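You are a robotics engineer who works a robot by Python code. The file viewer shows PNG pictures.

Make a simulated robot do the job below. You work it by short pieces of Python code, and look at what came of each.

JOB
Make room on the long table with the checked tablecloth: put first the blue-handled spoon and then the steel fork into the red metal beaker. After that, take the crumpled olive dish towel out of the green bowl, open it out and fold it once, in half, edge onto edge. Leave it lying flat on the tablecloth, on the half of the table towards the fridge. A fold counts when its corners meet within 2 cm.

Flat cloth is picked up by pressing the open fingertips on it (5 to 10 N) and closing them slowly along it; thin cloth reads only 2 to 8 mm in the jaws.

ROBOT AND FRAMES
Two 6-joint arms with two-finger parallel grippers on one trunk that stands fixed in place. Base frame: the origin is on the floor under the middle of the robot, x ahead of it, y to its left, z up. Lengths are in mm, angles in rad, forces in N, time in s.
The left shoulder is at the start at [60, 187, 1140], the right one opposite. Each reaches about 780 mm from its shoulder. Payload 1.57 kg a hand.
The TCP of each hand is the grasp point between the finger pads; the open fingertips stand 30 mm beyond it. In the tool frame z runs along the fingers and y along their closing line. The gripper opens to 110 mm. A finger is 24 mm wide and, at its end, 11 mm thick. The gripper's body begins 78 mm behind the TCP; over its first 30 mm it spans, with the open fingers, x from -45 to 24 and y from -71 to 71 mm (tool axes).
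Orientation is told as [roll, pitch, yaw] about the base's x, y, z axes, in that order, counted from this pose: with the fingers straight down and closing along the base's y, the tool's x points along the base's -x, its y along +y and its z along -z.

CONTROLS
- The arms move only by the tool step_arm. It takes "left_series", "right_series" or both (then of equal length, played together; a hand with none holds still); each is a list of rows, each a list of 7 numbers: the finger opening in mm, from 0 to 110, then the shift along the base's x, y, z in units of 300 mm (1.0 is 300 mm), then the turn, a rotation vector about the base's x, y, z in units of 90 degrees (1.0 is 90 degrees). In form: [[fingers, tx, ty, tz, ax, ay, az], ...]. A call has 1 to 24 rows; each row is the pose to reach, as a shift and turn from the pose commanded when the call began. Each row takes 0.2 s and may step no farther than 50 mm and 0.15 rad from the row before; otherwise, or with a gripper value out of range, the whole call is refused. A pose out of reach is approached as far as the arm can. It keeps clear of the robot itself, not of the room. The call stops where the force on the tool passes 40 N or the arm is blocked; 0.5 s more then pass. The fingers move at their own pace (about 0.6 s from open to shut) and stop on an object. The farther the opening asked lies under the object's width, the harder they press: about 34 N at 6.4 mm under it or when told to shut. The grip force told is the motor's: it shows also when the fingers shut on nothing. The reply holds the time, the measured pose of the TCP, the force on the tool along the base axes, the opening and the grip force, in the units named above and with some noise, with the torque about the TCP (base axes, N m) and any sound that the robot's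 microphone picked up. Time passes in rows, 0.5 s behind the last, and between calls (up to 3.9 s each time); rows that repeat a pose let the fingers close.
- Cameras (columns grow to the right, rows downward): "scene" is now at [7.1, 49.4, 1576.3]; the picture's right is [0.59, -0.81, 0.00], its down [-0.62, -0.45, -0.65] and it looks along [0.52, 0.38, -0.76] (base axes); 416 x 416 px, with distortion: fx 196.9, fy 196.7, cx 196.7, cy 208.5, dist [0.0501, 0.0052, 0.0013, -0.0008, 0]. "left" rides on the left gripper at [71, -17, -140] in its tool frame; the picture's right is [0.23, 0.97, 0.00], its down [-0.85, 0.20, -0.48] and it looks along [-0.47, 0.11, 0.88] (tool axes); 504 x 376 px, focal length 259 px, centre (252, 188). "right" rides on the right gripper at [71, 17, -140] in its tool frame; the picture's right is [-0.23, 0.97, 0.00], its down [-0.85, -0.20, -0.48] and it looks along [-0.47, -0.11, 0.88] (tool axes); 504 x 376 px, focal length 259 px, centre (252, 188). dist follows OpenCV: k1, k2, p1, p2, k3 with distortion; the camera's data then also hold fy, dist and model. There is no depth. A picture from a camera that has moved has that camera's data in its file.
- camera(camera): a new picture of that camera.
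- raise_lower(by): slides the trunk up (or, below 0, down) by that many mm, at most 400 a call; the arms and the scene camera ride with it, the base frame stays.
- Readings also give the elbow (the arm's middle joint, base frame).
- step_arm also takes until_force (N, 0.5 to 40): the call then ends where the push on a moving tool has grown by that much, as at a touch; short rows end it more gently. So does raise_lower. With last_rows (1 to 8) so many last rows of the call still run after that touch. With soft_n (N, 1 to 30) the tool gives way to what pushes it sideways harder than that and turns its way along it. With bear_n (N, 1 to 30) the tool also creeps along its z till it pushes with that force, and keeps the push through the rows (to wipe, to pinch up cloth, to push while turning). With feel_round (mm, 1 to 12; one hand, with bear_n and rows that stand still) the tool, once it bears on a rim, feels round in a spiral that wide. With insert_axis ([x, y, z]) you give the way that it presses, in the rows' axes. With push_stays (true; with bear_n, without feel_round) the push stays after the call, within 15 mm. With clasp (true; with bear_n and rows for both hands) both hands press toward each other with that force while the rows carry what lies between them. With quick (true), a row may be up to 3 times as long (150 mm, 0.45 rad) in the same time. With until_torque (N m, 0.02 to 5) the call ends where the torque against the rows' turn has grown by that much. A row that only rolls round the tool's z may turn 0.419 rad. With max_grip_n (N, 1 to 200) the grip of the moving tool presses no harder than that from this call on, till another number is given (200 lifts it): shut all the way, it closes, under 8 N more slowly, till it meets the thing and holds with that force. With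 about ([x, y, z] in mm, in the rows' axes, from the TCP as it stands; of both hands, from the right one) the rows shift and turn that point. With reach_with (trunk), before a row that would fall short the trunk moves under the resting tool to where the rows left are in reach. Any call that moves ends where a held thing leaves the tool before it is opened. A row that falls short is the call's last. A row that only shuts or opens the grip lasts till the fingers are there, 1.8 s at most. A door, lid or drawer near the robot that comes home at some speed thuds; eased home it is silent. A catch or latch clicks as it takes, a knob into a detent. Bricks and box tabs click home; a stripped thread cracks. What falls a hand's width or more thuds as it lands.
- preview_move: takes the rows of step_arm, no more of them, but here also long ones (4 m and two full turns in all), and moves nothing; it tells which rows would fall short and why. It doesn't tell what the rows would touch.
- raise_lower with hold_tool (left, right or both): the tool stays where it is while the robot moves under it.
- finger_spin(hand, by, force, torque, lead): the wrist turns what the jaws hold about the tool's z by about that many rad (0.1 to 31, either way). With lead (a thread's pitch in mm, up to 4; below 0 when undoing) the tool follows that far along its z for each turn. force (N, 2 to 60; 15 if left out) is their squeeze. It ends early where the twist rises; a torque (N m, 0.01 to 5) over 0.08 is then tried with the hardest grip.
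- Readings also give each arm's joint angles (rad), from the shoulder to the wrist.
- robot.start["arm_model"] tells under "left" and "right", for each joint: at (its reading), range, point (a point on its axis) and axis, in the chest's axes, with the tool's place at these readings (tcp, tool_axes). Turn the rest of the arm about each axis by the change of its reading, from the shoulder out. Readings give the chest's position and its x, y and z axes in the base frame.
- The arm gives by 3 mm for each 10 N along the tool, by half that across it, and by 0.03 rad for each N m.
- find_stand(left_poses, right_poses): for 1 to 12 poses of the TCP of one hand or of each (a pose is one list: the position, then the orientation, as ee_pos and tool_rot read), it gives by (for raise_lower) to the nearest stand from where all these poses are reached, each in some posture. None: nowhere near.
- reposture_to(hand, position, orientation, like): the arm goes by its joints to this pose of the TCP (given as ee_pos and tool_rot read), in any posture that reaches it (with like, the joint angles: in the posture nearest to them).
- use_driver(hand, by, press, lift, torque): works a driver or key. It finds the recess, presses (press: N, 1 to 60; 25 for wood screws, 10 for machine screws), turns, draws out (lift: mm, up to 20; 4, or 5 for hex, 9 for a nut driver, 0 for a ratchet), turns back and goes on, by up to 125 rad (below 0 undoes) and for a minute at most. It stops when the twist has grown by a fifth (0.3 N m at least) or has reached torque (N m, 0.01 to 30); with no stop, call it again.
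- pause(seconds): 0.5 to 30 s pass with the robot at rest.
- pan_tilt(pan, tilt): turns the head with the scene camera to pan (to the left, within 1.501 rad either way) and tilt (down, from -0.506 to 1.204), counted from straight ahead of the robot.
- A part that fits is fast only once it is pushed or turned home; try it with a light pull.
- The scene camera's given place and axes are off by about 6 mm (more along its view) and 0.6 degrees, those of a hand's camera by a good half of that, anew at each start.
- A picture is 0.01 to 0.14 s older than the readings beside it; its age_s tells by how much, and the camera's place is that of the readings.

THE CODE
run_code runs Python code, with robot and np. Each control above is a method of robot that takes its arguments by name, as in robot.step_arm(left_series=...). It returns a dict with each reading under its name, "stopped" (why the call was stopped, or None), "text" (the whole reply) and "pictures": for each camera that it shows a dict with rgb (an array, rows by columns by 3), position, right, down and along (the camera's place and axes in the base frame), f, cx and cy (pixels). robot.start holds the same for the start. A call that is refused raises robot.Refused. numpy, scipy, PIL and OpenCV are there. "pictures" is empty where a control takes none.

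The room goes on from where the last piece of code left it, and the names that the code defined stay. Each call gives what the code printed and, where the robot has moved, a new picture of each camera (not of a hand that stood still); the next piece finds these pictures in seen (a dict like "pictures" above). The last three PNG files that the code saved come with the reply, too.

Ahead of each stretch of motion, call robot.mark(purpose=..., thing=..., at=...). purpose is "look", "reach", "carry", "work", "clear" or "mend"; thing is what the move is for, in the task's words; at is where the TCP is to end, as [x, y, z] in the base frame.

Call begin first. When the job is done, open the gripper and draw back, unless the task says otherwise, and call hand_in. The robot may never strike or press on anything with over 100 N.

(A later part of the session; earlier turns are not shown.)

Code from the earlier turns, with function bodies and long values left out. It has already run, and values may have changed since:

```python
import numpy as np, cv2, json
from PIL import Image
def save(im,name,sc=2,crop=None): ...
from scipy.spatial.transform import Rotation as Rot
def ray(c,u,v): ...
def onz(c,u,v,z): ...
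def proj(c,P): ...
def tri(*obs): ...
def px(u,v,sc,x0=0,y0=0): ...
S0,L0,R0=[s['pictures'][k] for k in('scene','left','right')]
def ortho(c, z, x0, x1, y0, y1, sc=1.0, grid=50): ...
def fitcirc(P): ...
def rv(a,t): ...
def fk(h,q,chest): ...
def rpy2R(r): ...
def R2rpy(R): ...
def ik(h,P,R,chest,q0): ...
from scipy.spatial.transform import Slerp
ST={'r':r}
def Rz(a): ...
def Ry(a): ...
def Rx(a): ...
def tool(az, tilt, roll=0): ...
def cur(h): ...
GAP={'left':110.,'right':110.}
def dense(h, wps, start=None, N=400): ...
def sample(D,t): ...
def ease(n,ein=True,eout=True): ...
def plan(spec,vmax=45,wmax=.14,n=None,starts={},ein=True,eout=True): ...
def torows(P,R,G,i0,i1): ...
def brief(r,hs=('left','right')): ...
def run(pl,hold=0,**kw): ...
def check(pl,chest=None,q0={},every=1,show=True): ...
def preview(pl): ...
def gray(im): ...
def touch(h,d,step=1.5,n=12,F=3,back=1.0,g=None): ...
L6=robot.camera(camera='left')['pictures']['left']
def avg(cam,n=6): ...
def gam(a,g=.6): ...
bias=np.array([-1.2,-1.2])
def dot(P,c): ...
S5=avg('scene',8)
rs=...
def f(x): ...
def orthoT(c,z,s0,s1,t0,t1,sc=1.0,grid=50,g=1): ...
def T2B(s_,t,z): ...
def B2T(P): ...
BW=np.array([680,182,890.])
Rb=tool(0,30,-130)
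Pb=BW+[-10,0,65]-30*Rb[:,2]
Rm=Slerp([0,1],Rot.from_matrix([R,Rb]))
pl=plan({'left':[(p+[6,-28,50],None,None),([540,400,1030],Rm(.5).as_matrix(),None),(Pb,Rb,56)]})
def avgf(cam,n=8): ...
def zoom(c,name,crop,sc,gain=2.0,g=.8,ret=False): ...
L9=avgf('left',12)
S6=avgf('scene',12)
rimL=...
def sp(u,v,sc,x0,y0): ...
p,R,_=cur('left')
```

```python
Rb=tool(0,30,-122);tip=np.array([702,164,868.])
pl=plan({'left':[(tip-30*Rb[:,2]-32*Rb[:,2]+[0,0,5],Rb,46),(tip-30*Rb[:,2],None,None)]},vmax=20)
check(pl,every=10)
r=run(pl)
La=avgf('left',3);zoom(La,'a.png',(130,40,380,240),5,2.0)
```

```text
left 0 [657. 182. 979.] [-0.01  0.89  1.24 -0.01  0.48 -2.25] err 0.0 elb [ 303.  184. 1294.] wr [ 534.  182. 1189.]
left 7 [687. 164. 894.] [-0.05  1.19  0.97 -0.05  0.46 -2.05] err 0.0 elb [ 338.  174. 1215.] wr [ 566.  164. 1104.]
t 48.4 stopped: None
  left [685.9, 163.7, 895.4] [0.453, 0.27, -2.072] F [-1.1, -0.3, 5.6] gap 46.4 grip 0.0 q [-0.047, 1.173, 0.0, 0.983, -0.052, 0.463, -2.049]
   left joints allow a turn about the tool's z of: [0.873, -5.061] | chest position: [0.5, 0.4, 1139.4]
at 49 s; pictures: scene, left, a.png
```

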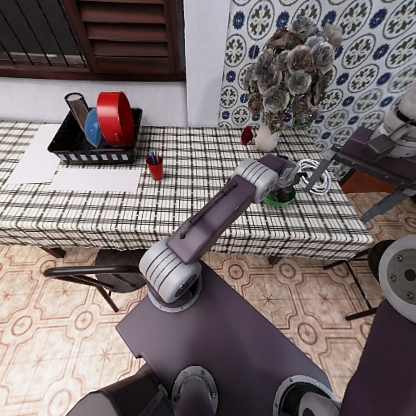

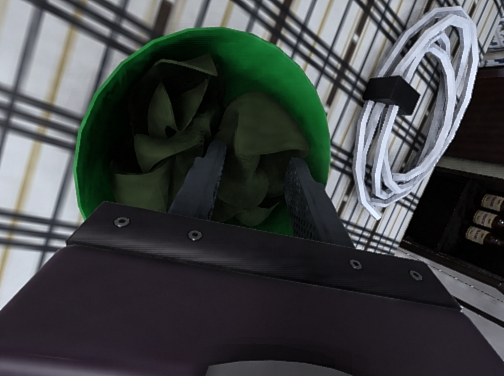

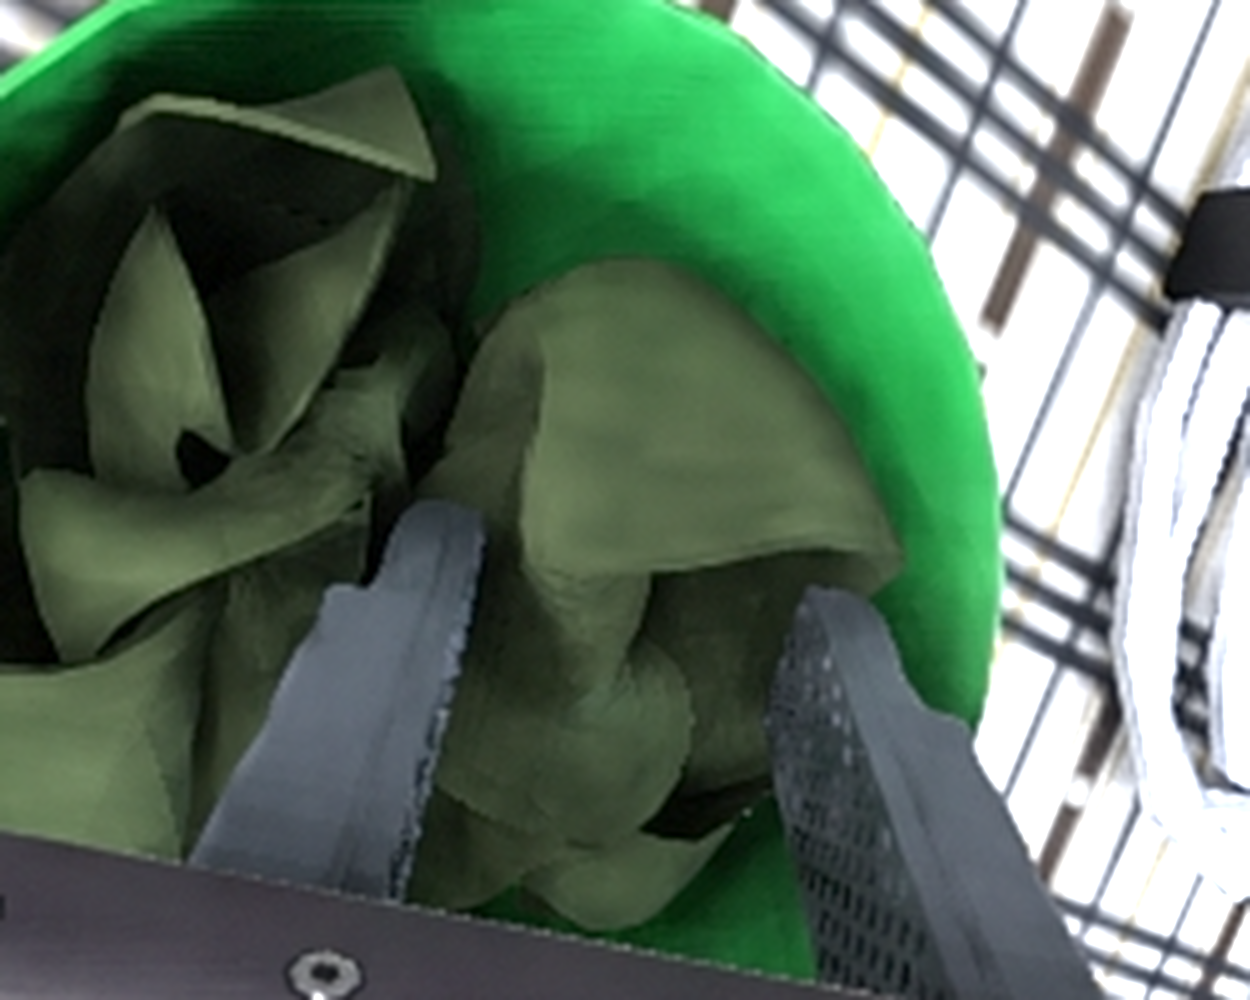

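```python
rows=[[g,0,0,0,0,0,0] for g in (38,30,22,14,6,0,0,0)]
r=robot.step_arm(left_series=rows);ST['r']=r;GAP['left']=0;brief(r,['left'])
La=avgf('left',3);zoom(La,'a.png',(130,40,380,240),5,2.0)
```

```text
t 52.6 stopped: None
  left [685.6, 164.7, 895.3] [0.451, 0.263, -2.066] F [0.0, 0.0, 1.0] gap 3.8 grip 33.6 q [-0.045, 1.176, 0.0, 0.984, -0.045, 0.461, -2.047]
   left joints allow a turn about the tool's z of: [0.873, -5.061] | chest position: [1.9, -0.4, 1140.1]
at 53 s; pictures: scene, left, a.png
```

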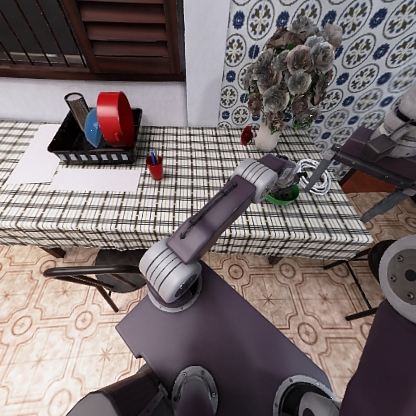

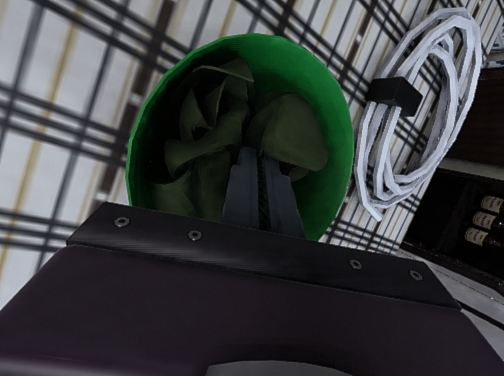

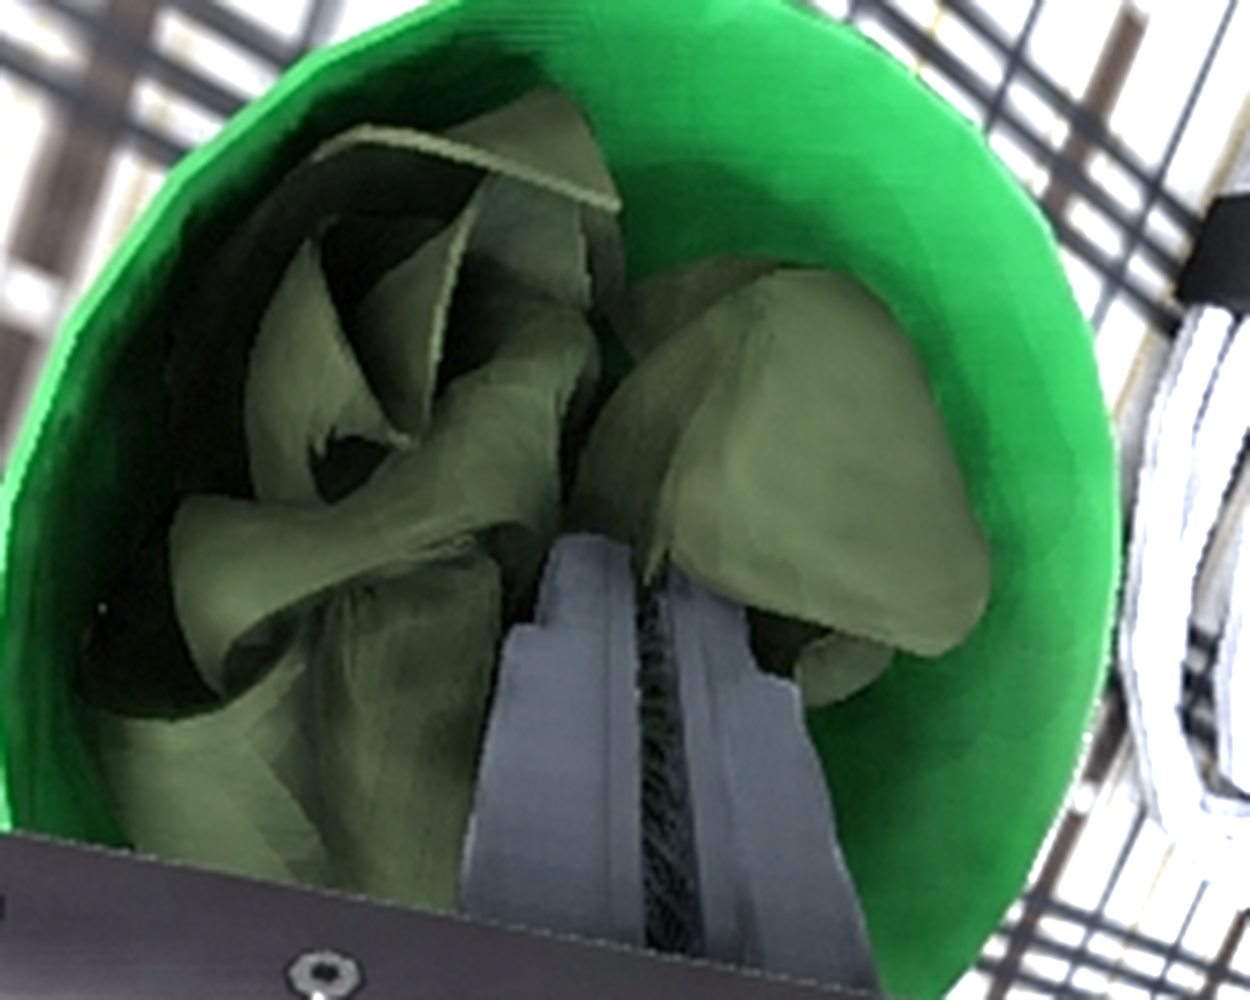

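```python
def greenrim(c,z=887):
    a=c['rgb'].astype(int);m=((a[...,1]>a[...,0]*1.5+8)&(a[...,1]>a[...,2]*1.15)&(a[...,1]>30)).astype(np.uint8)
    n,lab,st,_=cv2.connectedComponentsWithStats(cv2.morphologyEx(m,cv2.MORPH_CLOSE,np.ones((3,3))));k=1+st[1:,4].argmax()
    pts=np.argwhere(lab==k)[:,::-1].astype(np.int32);h=cv2.convexHull(pts)[:,0]
    return h
h=greenrim(La);h=[q for q in h if q[1]<195]
for z in (885,890):print(fitcirc([onz(La,*q,z) for q in h]))
h=greenrim(L9);h=[q for q in h if q[1]<195];print('before',fitcirc([onz(L9,*q,890) for q in h]))
S7=avgf('scene',6);zoom(S7,'b.png',(245,160,315,220),14,1.5)
```

```text
(array([701.7, 156.2]), np.float64(84.2), np.float64(0.41))
(array([699.5, 158.8]), np.float64(81.3), np.float64(0.4))
before (array([678.2, 170.5]), np.float64(79.0), np.float64(0.55))
at 53 s; pictures: b.png
```

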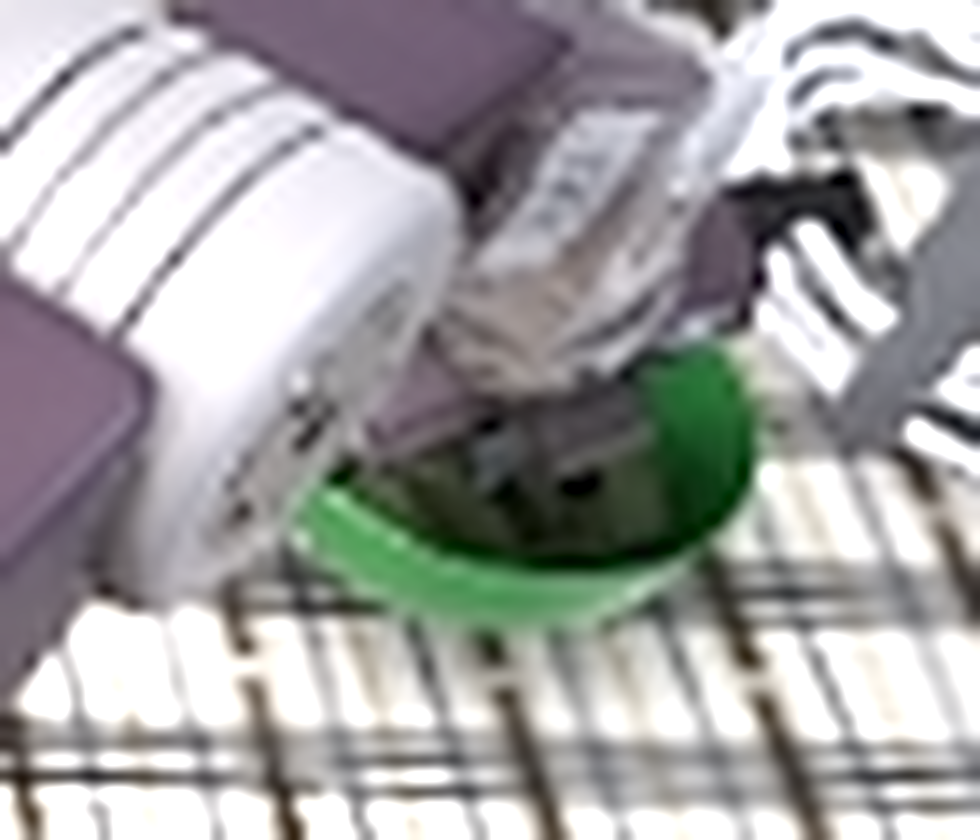

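```python
p,R,_=cur('left');tip=p+30*R[:,2];print(tip)
def at(tipP,R): return np.array(tipP,float)-30*R[:,2]
R1=tool(-4,34,-120);R2=tool(-14,62,-105)
pl=plan({'left':[(at([699,162,1000],R1),R1,None),(at([695,163,1230],R2),R2,None)]},vmax=32)
check(pl,every=2);preview(pl)
```

```text
[700.44093018 164.66242747 869.22807296]
left 0 [686. 165. 895.] [-0.04  1.19  0.97 -0.04  0.47 -2.05] err 0.0 elb [ 338.  174. 1217.] wr [ 565.  165. 1106.]
left 2 [685. 164. 928.] [-0.04  1.1   1.03 -0.02  0.48 -2.08] err 0.0 elb [ 330.  175. 1241.] wr [ 561.  167. 1137.]
left 4 [683. 163. 991.] [-0.03  0.95  1.09  0.03  0.53 -2.14] err 0.0 elb [ 313.  178. 1279.] wr [ 552.  170. 1195.]
left 6 [ 681.  163. 1054.] [-0.01  0.81  1.17  0.12  0.52 -2.23] err 0.0 elb [ 290.  183. 1315.] wr [ 534.  180. 1247.]
left 8 [ 678.  164. 1117.] [ 0.02  0.66  1.29  0.34  0.44 -2.4 ] err 0.0 elb [ 261.  189. 1347.] wr [ 507.  195. 1287.]
left 10 [ 674.  166. 1180.] [ 0.05  0.53  1.35  0.59  0.4  -2.6 ] err 0.0 elb [ 234.  195. 1370.] wr [ 483.  208. 1324.]
left 12 [ 670.  169. 1233.] [ 0.08  0.45  1.38  0.81  0.4  -2.77] err 0.0 elb [ 214.  198. 1384.] wr [ 465.  219. 1353.]
left 13 [ 669.  169. 1244.] [ 0.09  0.43  1.38  0.85  0.4  -2.8 ] err 0.0 elb [ 210.  199. 1386.] wr [ 461.  221. 1358.]
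every row is in reach
at 53 s; pictures: scene
```

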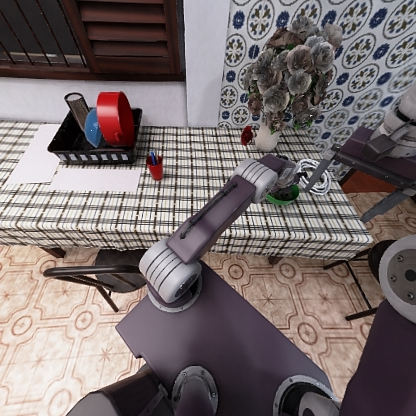

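```python
R1=tool(-4,34,-116);R2=tool(-12,60,-85)
pl=plan({'left':[(at([699,162,1000],R1),R1,None),(at([695,163,1220],R2),R2,None)]},vmax=30)
robot.mark(purpose='carry',thing='olive dish towel',at=list(pl['left'][0][-1]))
r=run(pl)
S7=avgf('scene',4);zoom(S7,'a.png',(190,70,350,230),6,1.3)
Ra=avgf('right',2);zoom(Ra,'b.png',(0,0,504,376),2,1.3)
```

```text
t 55.9 stopped: None
  left [670.1, 169.4, 1233.8] [1.048, -0.07, -1.74] F [0.1, -1.1, -0.4] gap 3.8 grip 33.6 q [0.059, 0.436, 0.0, 1.384, 0.689, 0.367, -2.281]
   left joints allow a turn about the tool's z of: [0.698, -5.236] | chest position: [1.8, -0.2, 1140.1]
at 57 s; pictures: scene, left, a.png, b.png
```

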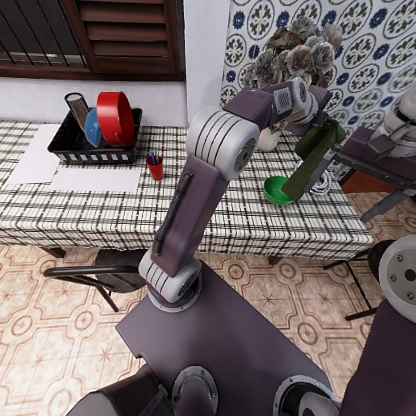

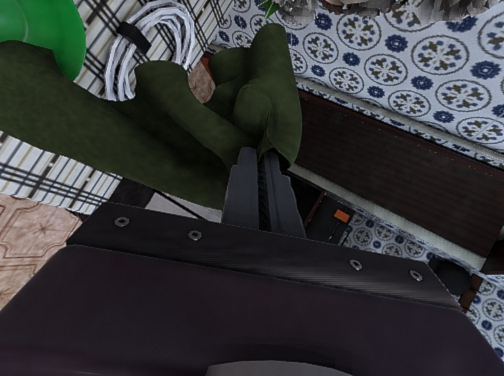

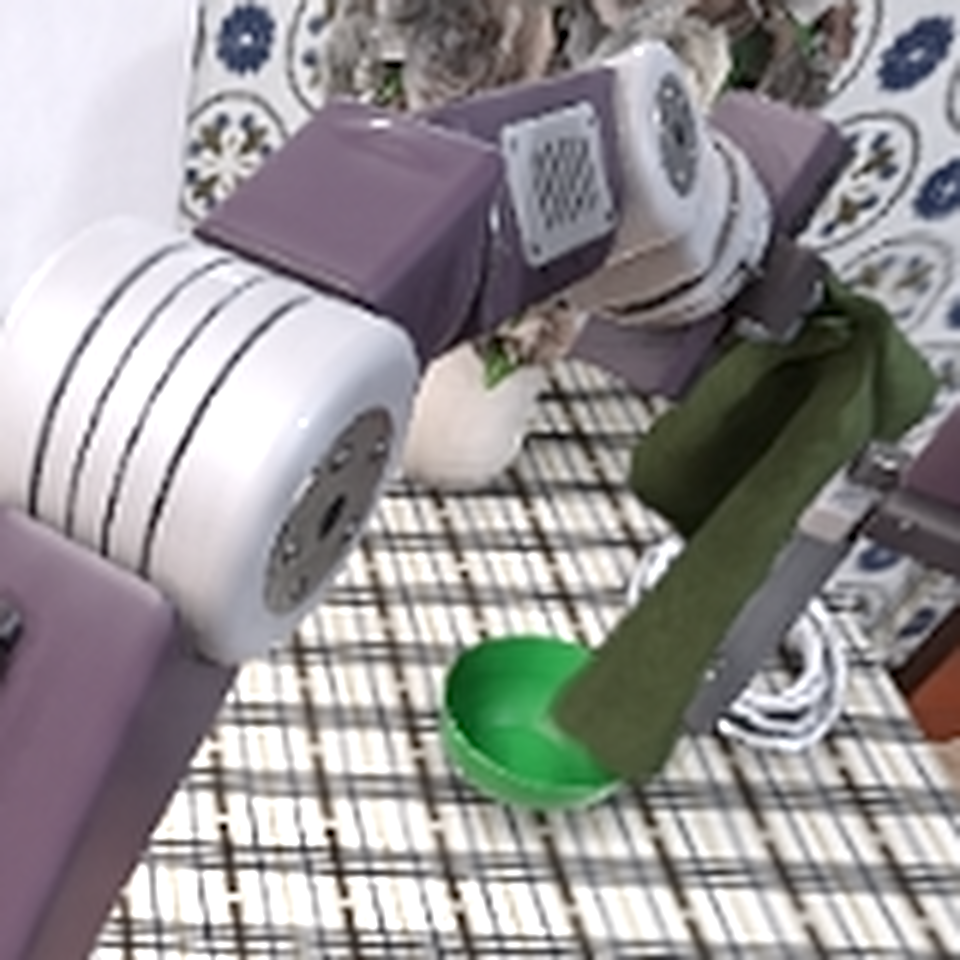

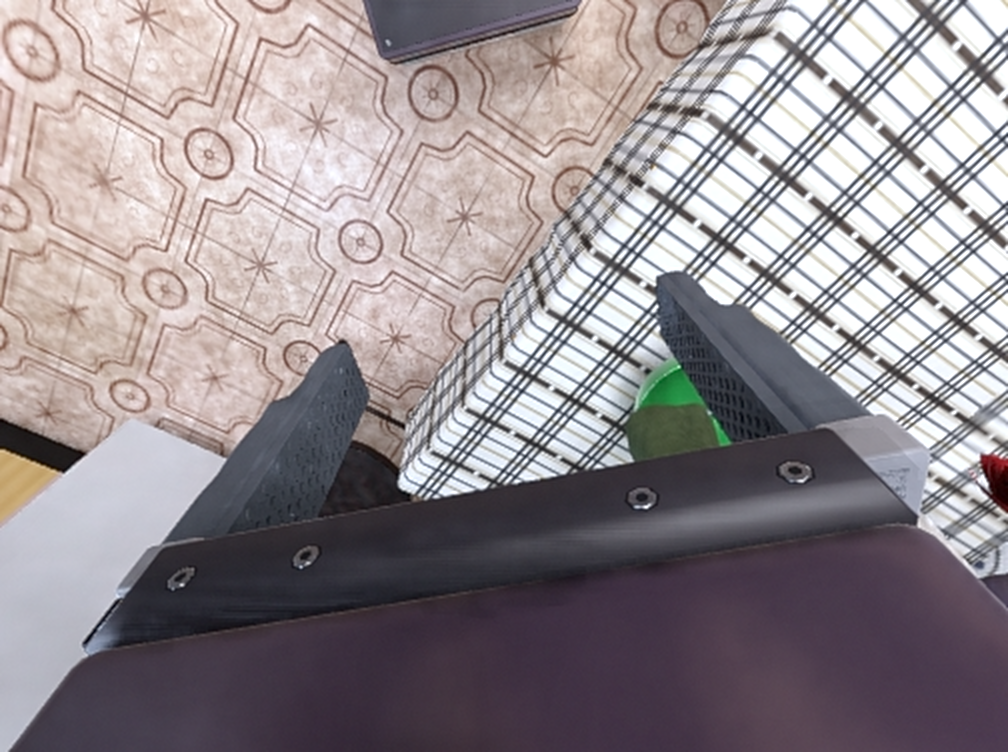

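```python
Lb=avgf('left',10);zoom(Lb,'a.png',(0,0,340,240),4,2.4)
S7=avgf('scene',12);zoom(S7,'b.png',(262,100,362,215),10,2.0)
print(tri((S7,*sp(552,722,6,190,70)),(Ra,*px(703,404,2))),tri((S7,*sp(640,778,6,190,70)),(Ra,*px(632,410,2))))
```

```text
(array([677.8, 166.6, 896.5]), [0.1, 0.1]) (array([666.2,  91.9, 901.1]), [3.5, 3.5])
at 61 s; pictures: a.png, b.png
```

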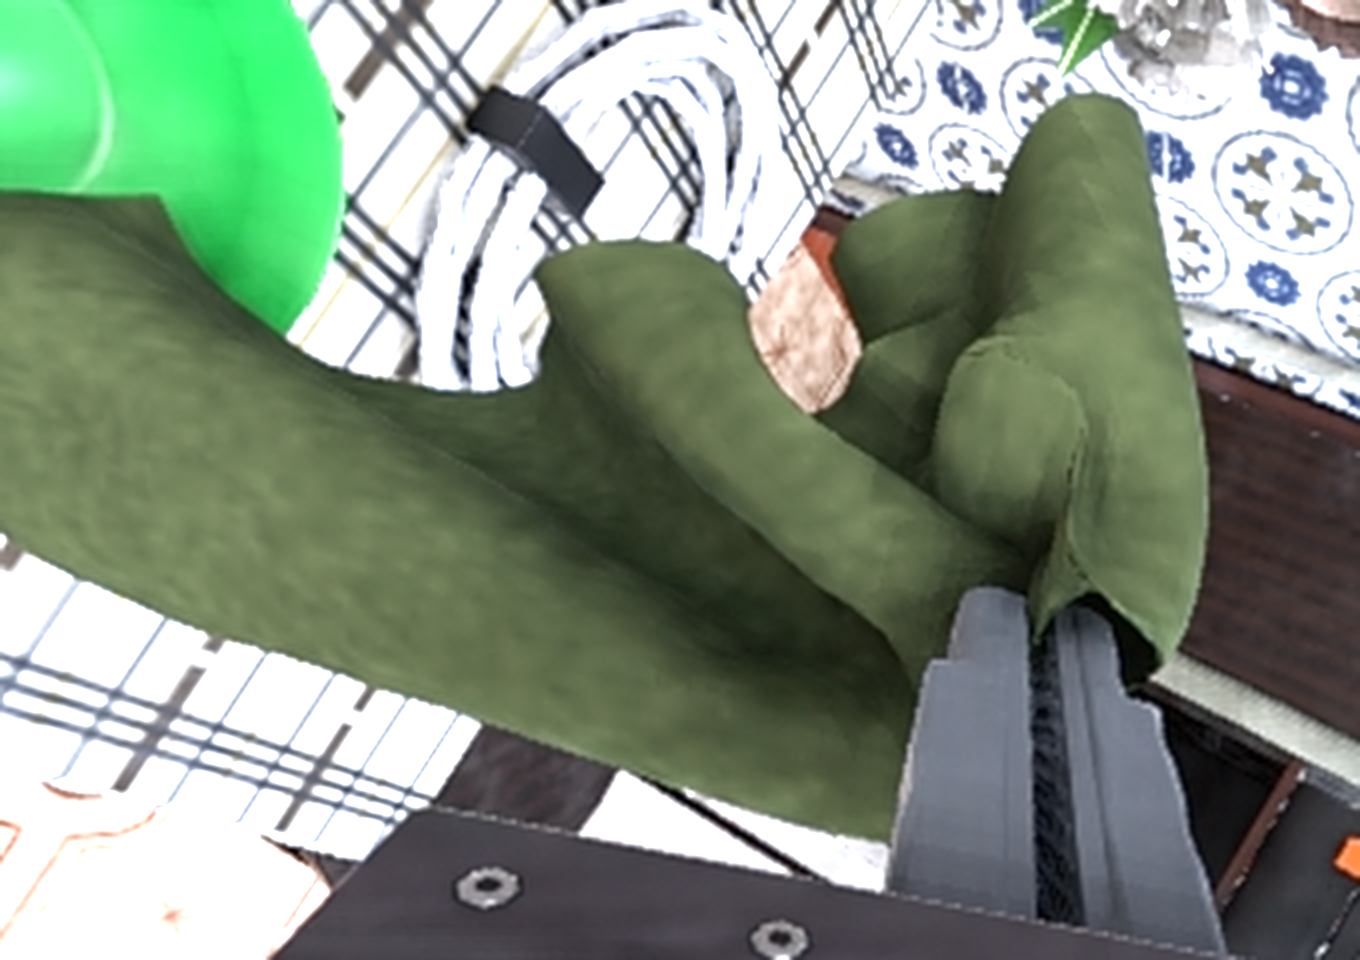

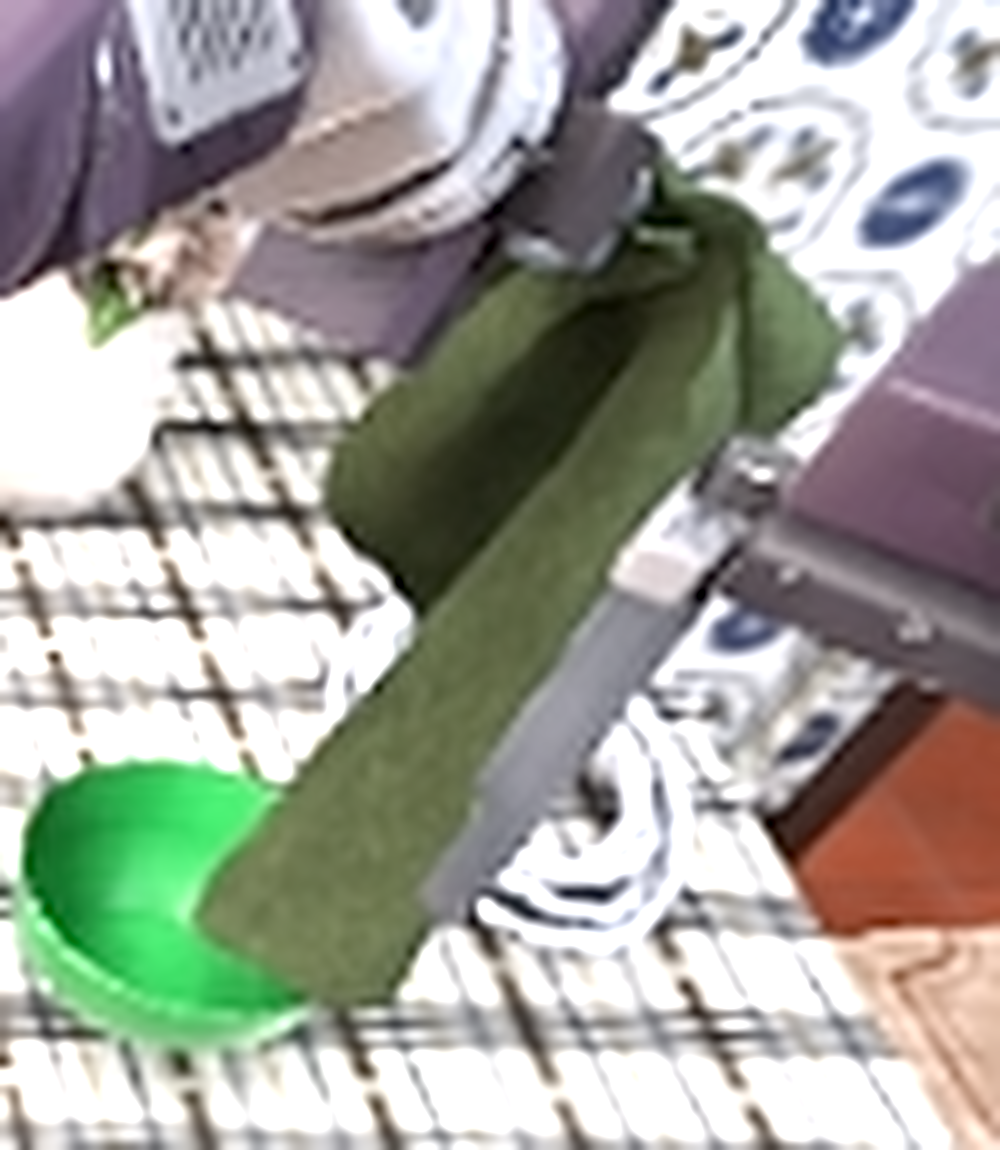

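```python
Ra=avgf('right',6);zoom(Ra,'a.png',(295,160,385,240),12,1.8)
C1=tri((S7,*sp(195,912,10,262,100)),(Lb,*px(160,198,4)));print('C1',C1, (proj(Ra,C1[0])-[295,160]+.5)*12)
W1=tri((S7,*sp(328,490,10,262,100)),(Lb,*px(537,268,4)));print('W1',W1)
W2=tri((S7,*sp(842,345,10,262,100)),(Lb,*px(835,250,4)));print('W2',W2)
im=zoom(S7,'',(262,100,362,215),10,2.0,ret=True).copy()
def epi(im,cA,uv,cB,crop,sc,col=(255,0,0),ds=np.arange(100,600,20),b=(0,0)):
    o,d=ray(cA,*uv)
    for k in ds:
        u=(proj(cB,o+k*d)[0]+b-crop[:2]+.5)*sc
        if np.all(np.abs(u)<5000): cv2.circle(im,tuple(u.astype(int)),3,col,-1)
epi(im,Lb,px(160,198,4),S7,(262,100),10,b=bias);epi(im,Lb,px(1100,95,4),S7,(262,100),10,(0,0,255),b=bias)
Image.fromarray(im).save('b.png')
```

```text
C1 (array([714. , 156.6, 875.5]), [20.8, 20.8]) [[602.76670901 614.34872606]]
W1 (array([ 689.3,  196.2, 1100.1]), [5.9, 5.9])
W2 (array([ 925.1,  123.8, 1036. ]), [43.6, 43.6])
at 61 s; pictures: a.png, b.png
```

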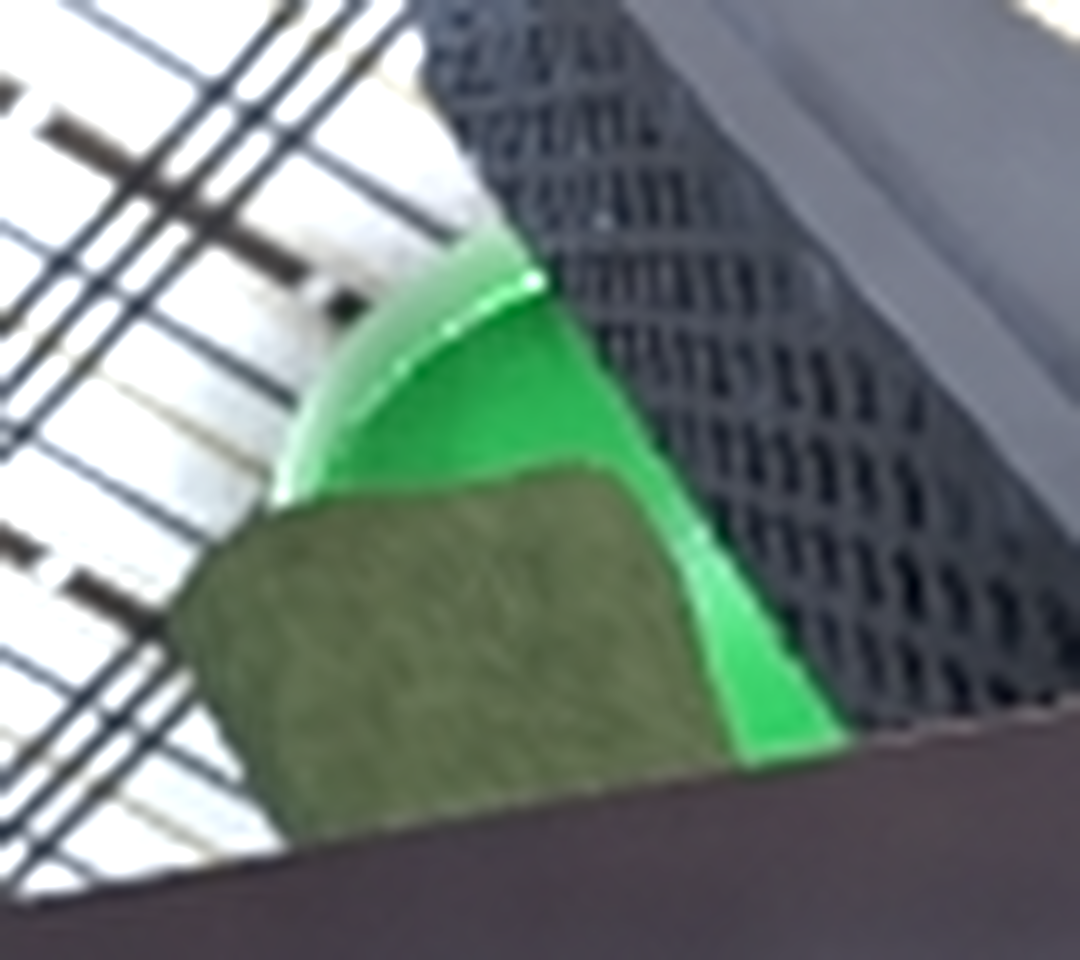

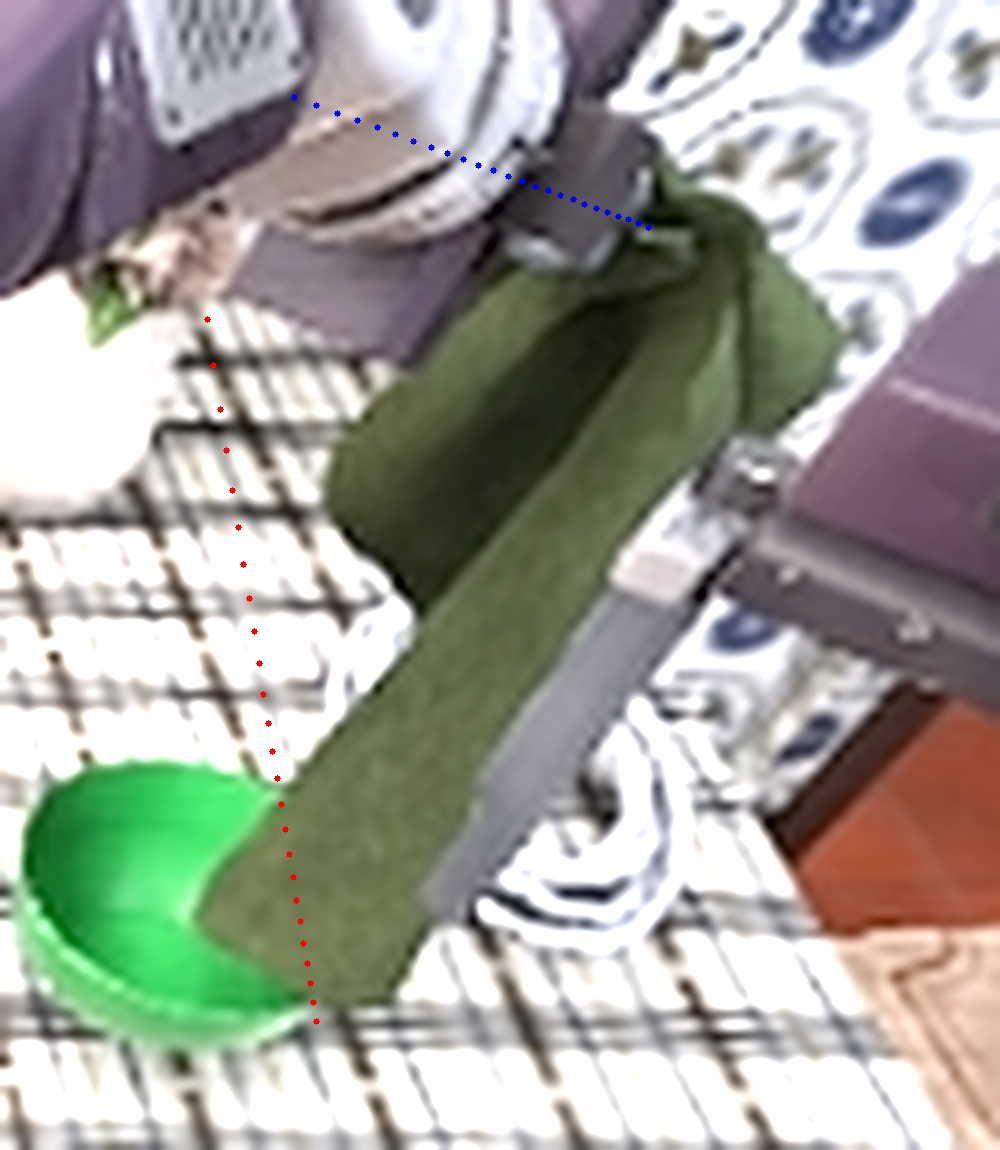

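```python
rs2=[sp(u,v,10,262,100) for u,v in [(20,870),(50,795),(150,762),(250,785),(45,950),(130,1005),(240,1025)]]
print('bowl now',fitcirc([onz(S7,*q,890) for q in rs2]),'start by same camera',fitcirc([onz(S5,*q,890) for q in rs]))
Ra_=tool(-40,55,-85);Rb_=tool(-35,28,-88)
A=T2B(560,225,1185);Bq=T2B(255,140,870)
pl=plan({'left':[(at([660,215,1255],tool(-24,58,-85)),tool(-24,58,-85),None),(at(A,Ra_),Ra_,None)]},vmax=22)
q=check(pl,every=3);preview(pl)
pl2=plan({'left':[(at(Bq,Rb_),Rb_,None)]},starts={'left':(at(A,Ra_),Ra_,0)},vmax=30);check(pl2,q0=q,every=3)
print('cam end',(at(Bq,Rb_)+Rb_@[71,-17,-140]).round())
```

```text
bowl now (array([689.2, 175. ]), np.float64(77.7), np.float64(1.69)) start by same camera (array([675.2, 184.9]), np.float64(76.9), np.float64(1.16))
left 0 [ 670.  169. 1234.] [ 0.07  0.44  1.38  0.71  0.37 -2.31] err 0.0 elb [ 213.  196. 1385.] wr [ 464.  213. 1355.]
left 3 [ 652.  196. 1260.] [ 0.19  0.42  1.3   0.8   0.61 -2.46] err 0.0 elb [ 204.  213. 1388.] wr [ 453.  260. 1385.]
left 6 [ 632.  237. 1270.] [ 0.35  0.47  1.16  0.88  0.91 -2.63] err 0.0 elb [ 210.  240. 1380.] wr [ 448.  326. 1400.]
left 9 [ 618.  278. 1251.] [ 0.48  0.58  1.02  0.93  1.13 -2.78] err 0.0 elb [ 224.  271. 1361.] wr [ 448.  388. 1386.]
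left 12 [ 610.  317. 1210.] [ 0.58  0.75  0.88  0.95  1.29 -2.92] err 0.0 elb [ 243.  305. 1328.] wr [ 455.  443. 1348.]
left 13 [ 609.  322. 1202.] [ 0.59  0.77  0.85  0.95  1.31 -2.93] err 0.0 elb [ 246.  310. 1322.] wr [ 456.  450. 1342.]
every row is in reach
left 0 [ 609.  322. 1202.] [ 0.59  0.77  0.85  0.95  1.31 -2.93] err 0.0 elb [ 246.  310. 1322.] wr [ 456.  450. 1342.]
left 3 [ 574.  345. 1161.] [ 0.64  0.74  0.99  0.88  1.3  -3.  ] err 9.9 elb [ 235.  316. 1328.] wr [ 438.  468. 1321.]
left 4 [ 558.  357. 1140.] [ 0.66  0.75  1.01  0.83  1.31 -3.  ] err 17.5 elb [ 233.  320. 1328.] wr [ 432.  476. 1313.]
left 5 [ 541.  368. 1120.] [ 0.68  0.75  1.04  0.78  1.31 -3.  ] err 24.9 elb [ 231.  324. 1327.] wr [ 427.  483. 1304.]
left 6 [ 524.  379. 1100.] [ 0.7   0.76  1.08  0.73  1.3  -3.  ] err 32.0 elb [ 229.  328. 1326.] wr [ 421.  490. 1293.]
left 7 [ 507.  391. 1080.] [ 0.72  0.76  1.12  0.68  1.28 -3.  ] err 38.8 elb [ 227.  331. 1325.] wr [ 415.  495. 1283.]
left 8 [ 490.  402. 1059.] [ 0.74  0.76  1.16  0.64  1.25 -3.  ] err 45.3 elb [ 224.  334. 1325.] wr [ 408.  500. 1271.]
left 9 [ 473.  413. 1039.] [ 0.75  0.76  1.21  0.59  1.22 -3.  ] err 51.3 elb [ 222.  337. 1324.] wr [ 401.  504. 1258.]
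left 10 [ 457.  425. 1019.] [ 0.77  0.77  1.25  0.54  1.17 -3.  ] err 56.8 elb [ 221.  340. 1323.] wr [ 394.  507. 1244.]
left 11 [440. 436. 999.] [ 0.78  0.77  1.3   0.49  1.12 -3.  ] err 61.8 elb [ 219.  343. 1322.] wr [ 387.  510. 1230.]
left 12 [423. 447. 978.] [ 0.8   0.79  1.35  0.45  1.07 -3.  ] err 66.1 elb [ 218.  347. 1319.] wr [ 379.  512. 1214.]
left 13 [406. 459. 958.] [ 0.81  0.8   1.39  0.4   1.01 -3.  ] err 69.8 elb [ 217.  351. 1316.] wr [ 371.  514. 1198.]
left 14 [389. 470. 938.] [ 0.83  0.82  1.43  0.35  0.94 -3.  ] err 72.9 elb [ 217.  357. 1312.] wr [ 363.  517. 1180.]
left 15 [372. 481. 918.] [ 0.85  0.84  1.47  0.3   0.88 -3.  ] err 75.3 elb [ 216.  362. 1306.] wr [ 354.  519. 1162.]
left 16 [361. 489. 904.] [ 0.86  0.86  1.49  0.27  0.83 -3.  ] err 76.6 elb [ 216.  367. 1301.] wr [ 347.  521. 1149.]
left 17 [355. 493. 896.] [ 0.87  0.87  1.5   0.25  0.81 -3.  ] err 77.1 elb [ 215.  369. 1299.] wr [ 344.  521. 1142.]
cam end [ 327.  598. 1011.]
at 61 s; pictures: scene
```

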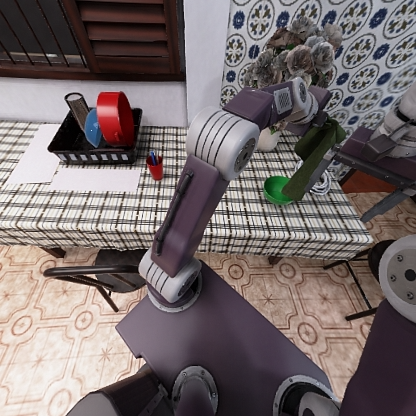

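```python
Ra_=tool(-38,55,-80);Rb_=tool(-26,28,-84)
A=T2B(565,235,1185);Bq=T2B(270,125,870)
Rm_=tool(-24,58,-82)
pl=plan({'left':[(at([668,215,1255],Rm_),Rm_,None),(at(A,Ra_),Ra_,None)]},vmax=22)
q=check(pl,every=20)
pl2=plan({'left':[(at(Bq,Rb_),Rb_,None)]},starts={'left':(at(A,Ra_),Ra_,0)},vmax=30);check(pl2,q0=q,every=4)
robot.mark(purpose='carry',thing='olive dish towel',at=list(at(A,Ra_)))
r=run(pl)
```

```text
left 0 [ 670.  169. 1234.] [ 0.07  0.44  1.38  0.71  0.37 -2.31] err 0.0 elb [ 213.  196. 1385.] wr [ 464.  213. 1355.]
left 13 [ 619.  324. 1202.] [ 0.58  0.79  0.82  0.94  1.28 -2.8 ] err 0.0 elb [ 251.  309. 1318.] wr [ 462.  447. 1342.]
left 0 [ 619.  324. 1202.] [ 0.58  0.79  0.82  0.94  1.28 -2.8 ] err 0.0 elb [ 251.  309. 1318.] wr [ 462.  447. 1342.]
left 4 [ 565.  354. 1140.] [ 0.66  0.67  1.19  0.9   1.17 -3.  ] err 4.5 elb [ 222.  310. 1343.] wr [ 420.  463. 1302.]
left 5 [ 548.  363. 1120.] [ 0.68  0.67  1.24  0.85  1.16 -3.  ] err 11.2 elb [ 219.  313. 1345.] wr [ 412.  468. 1294.]
left 6 [ 530.  373. 1100.] [ 0.7   0.66  1.29  0.81  1.14 -3.  ] err 17.6 elb [ 215.  315. 1346.] wr [ 404.  472. 1284.]
left 7 [ 512.  383. 1080.] [ 0.71  0.66  1.34  0.76  1.11 -3.  ] err 23.6 elb [ 212.  317. 1347.] wr [ 396.  476. 1274.]
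left 8 [ 494.  392. 1059.] [ 0.73  0.66  1.39  0.72  1.08 -3.  ] err 29.2 elb [ 210.  320. 1347.] wr [ 388.  479. 1262.]
left 9 [ 477.  402. 1039.] [ 0.75  0.66  1.44  0.68  1.04 -3.  ] err 34.4 elb [ 208.  323. 1346.] wr [ 379.  483. 1250.]
left 10 [ 459.  412. 1019.] [ 0.77  0.67  1.48  0.64  1.   -3.  ] err 39.2 elb [ 206.  326. 1345.] wr [ 371.  485. 1237.]
left 11 [441. 421. 999.] [ 0.79  0.68  1.52  0.6   0.96 -3.  ] err 43.6 elb [ 205.  330. 1343.] wr [ 363.  488. 1223.]
left 12 [424. 431. 978.] [ 0.8   0.69  1.56  0.56  0.91 -3.  ] err 47.5 elb [ 205.  335. 1340.] wr [ 355.  491. 1208.]
left 13 [406. 441. 958.] [ 0.82  0.71  1.6   0.52  0.86 -3.  ] err 50.9 elb [ 204.  341. 1336.] wr [ 346.  495. 1192.]
left 14 [388. 450. 938.] [ 0.85  0.74  1.63  0.48  0.81 -3.  ] err 53.8 elb [ 204.  348. 1330.] wr [ 337.  498. 1176.]
left 15 [370. 460. 918.] [ 0.87  0.76  1.65  0.44  0.75 -3.  ] err 56.1 elb [ 204.  355. 1324.] wr [ 328.  501. 1159.]
left 16 [358. 467. 904.] [ 0.88  0.79  1.67  0.41  0.71 -3.  ] err 57.5 elb [ 204.  361. 1319.] wr [ 321.  504. 1146.]
left 17 [352. 470. 896.] [ 0.89  0.8   1.67  0.39  0.69 -3.  ] err 58.0 elb [ 204.  363. 1316.] wr [ 318.  505. 1139.]
t 64.9 stopped: None
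  left [620.4, 324.1, 1202.0] [0.954, -0.149, -2.131] F [-0.4, 1.1, 0.3] gap 3.8 grip 34.1 q [0.571, 0.778, 0.0, 0.831, 0.944, 1.274, -2.798]
   left joints allow a turn about the tool's z of: [0.175, -5.76] | chest position: [0.7, 1.2, 1139.8]
at 65 s; pictures: scene, left
```

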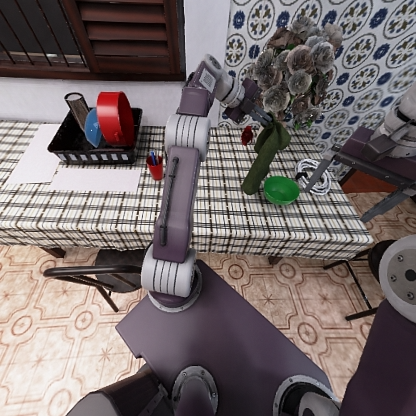

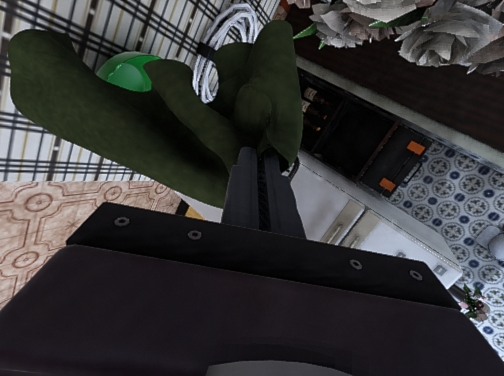

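```python
S8=avgf('scene',6);zoom(S8,'a.png',(170,70,330,230),6,1.4)
Rb0=avgf('right',3);zoom(Rb0,'b.png',(280,60,504,260),5,1.5)
Lc=avgf('left',3);zoom(Lc,'c.png',(0,0,400,260),3,1.8)
```

```text
at 66 s; pictures: a.png, b.png, c.png
```

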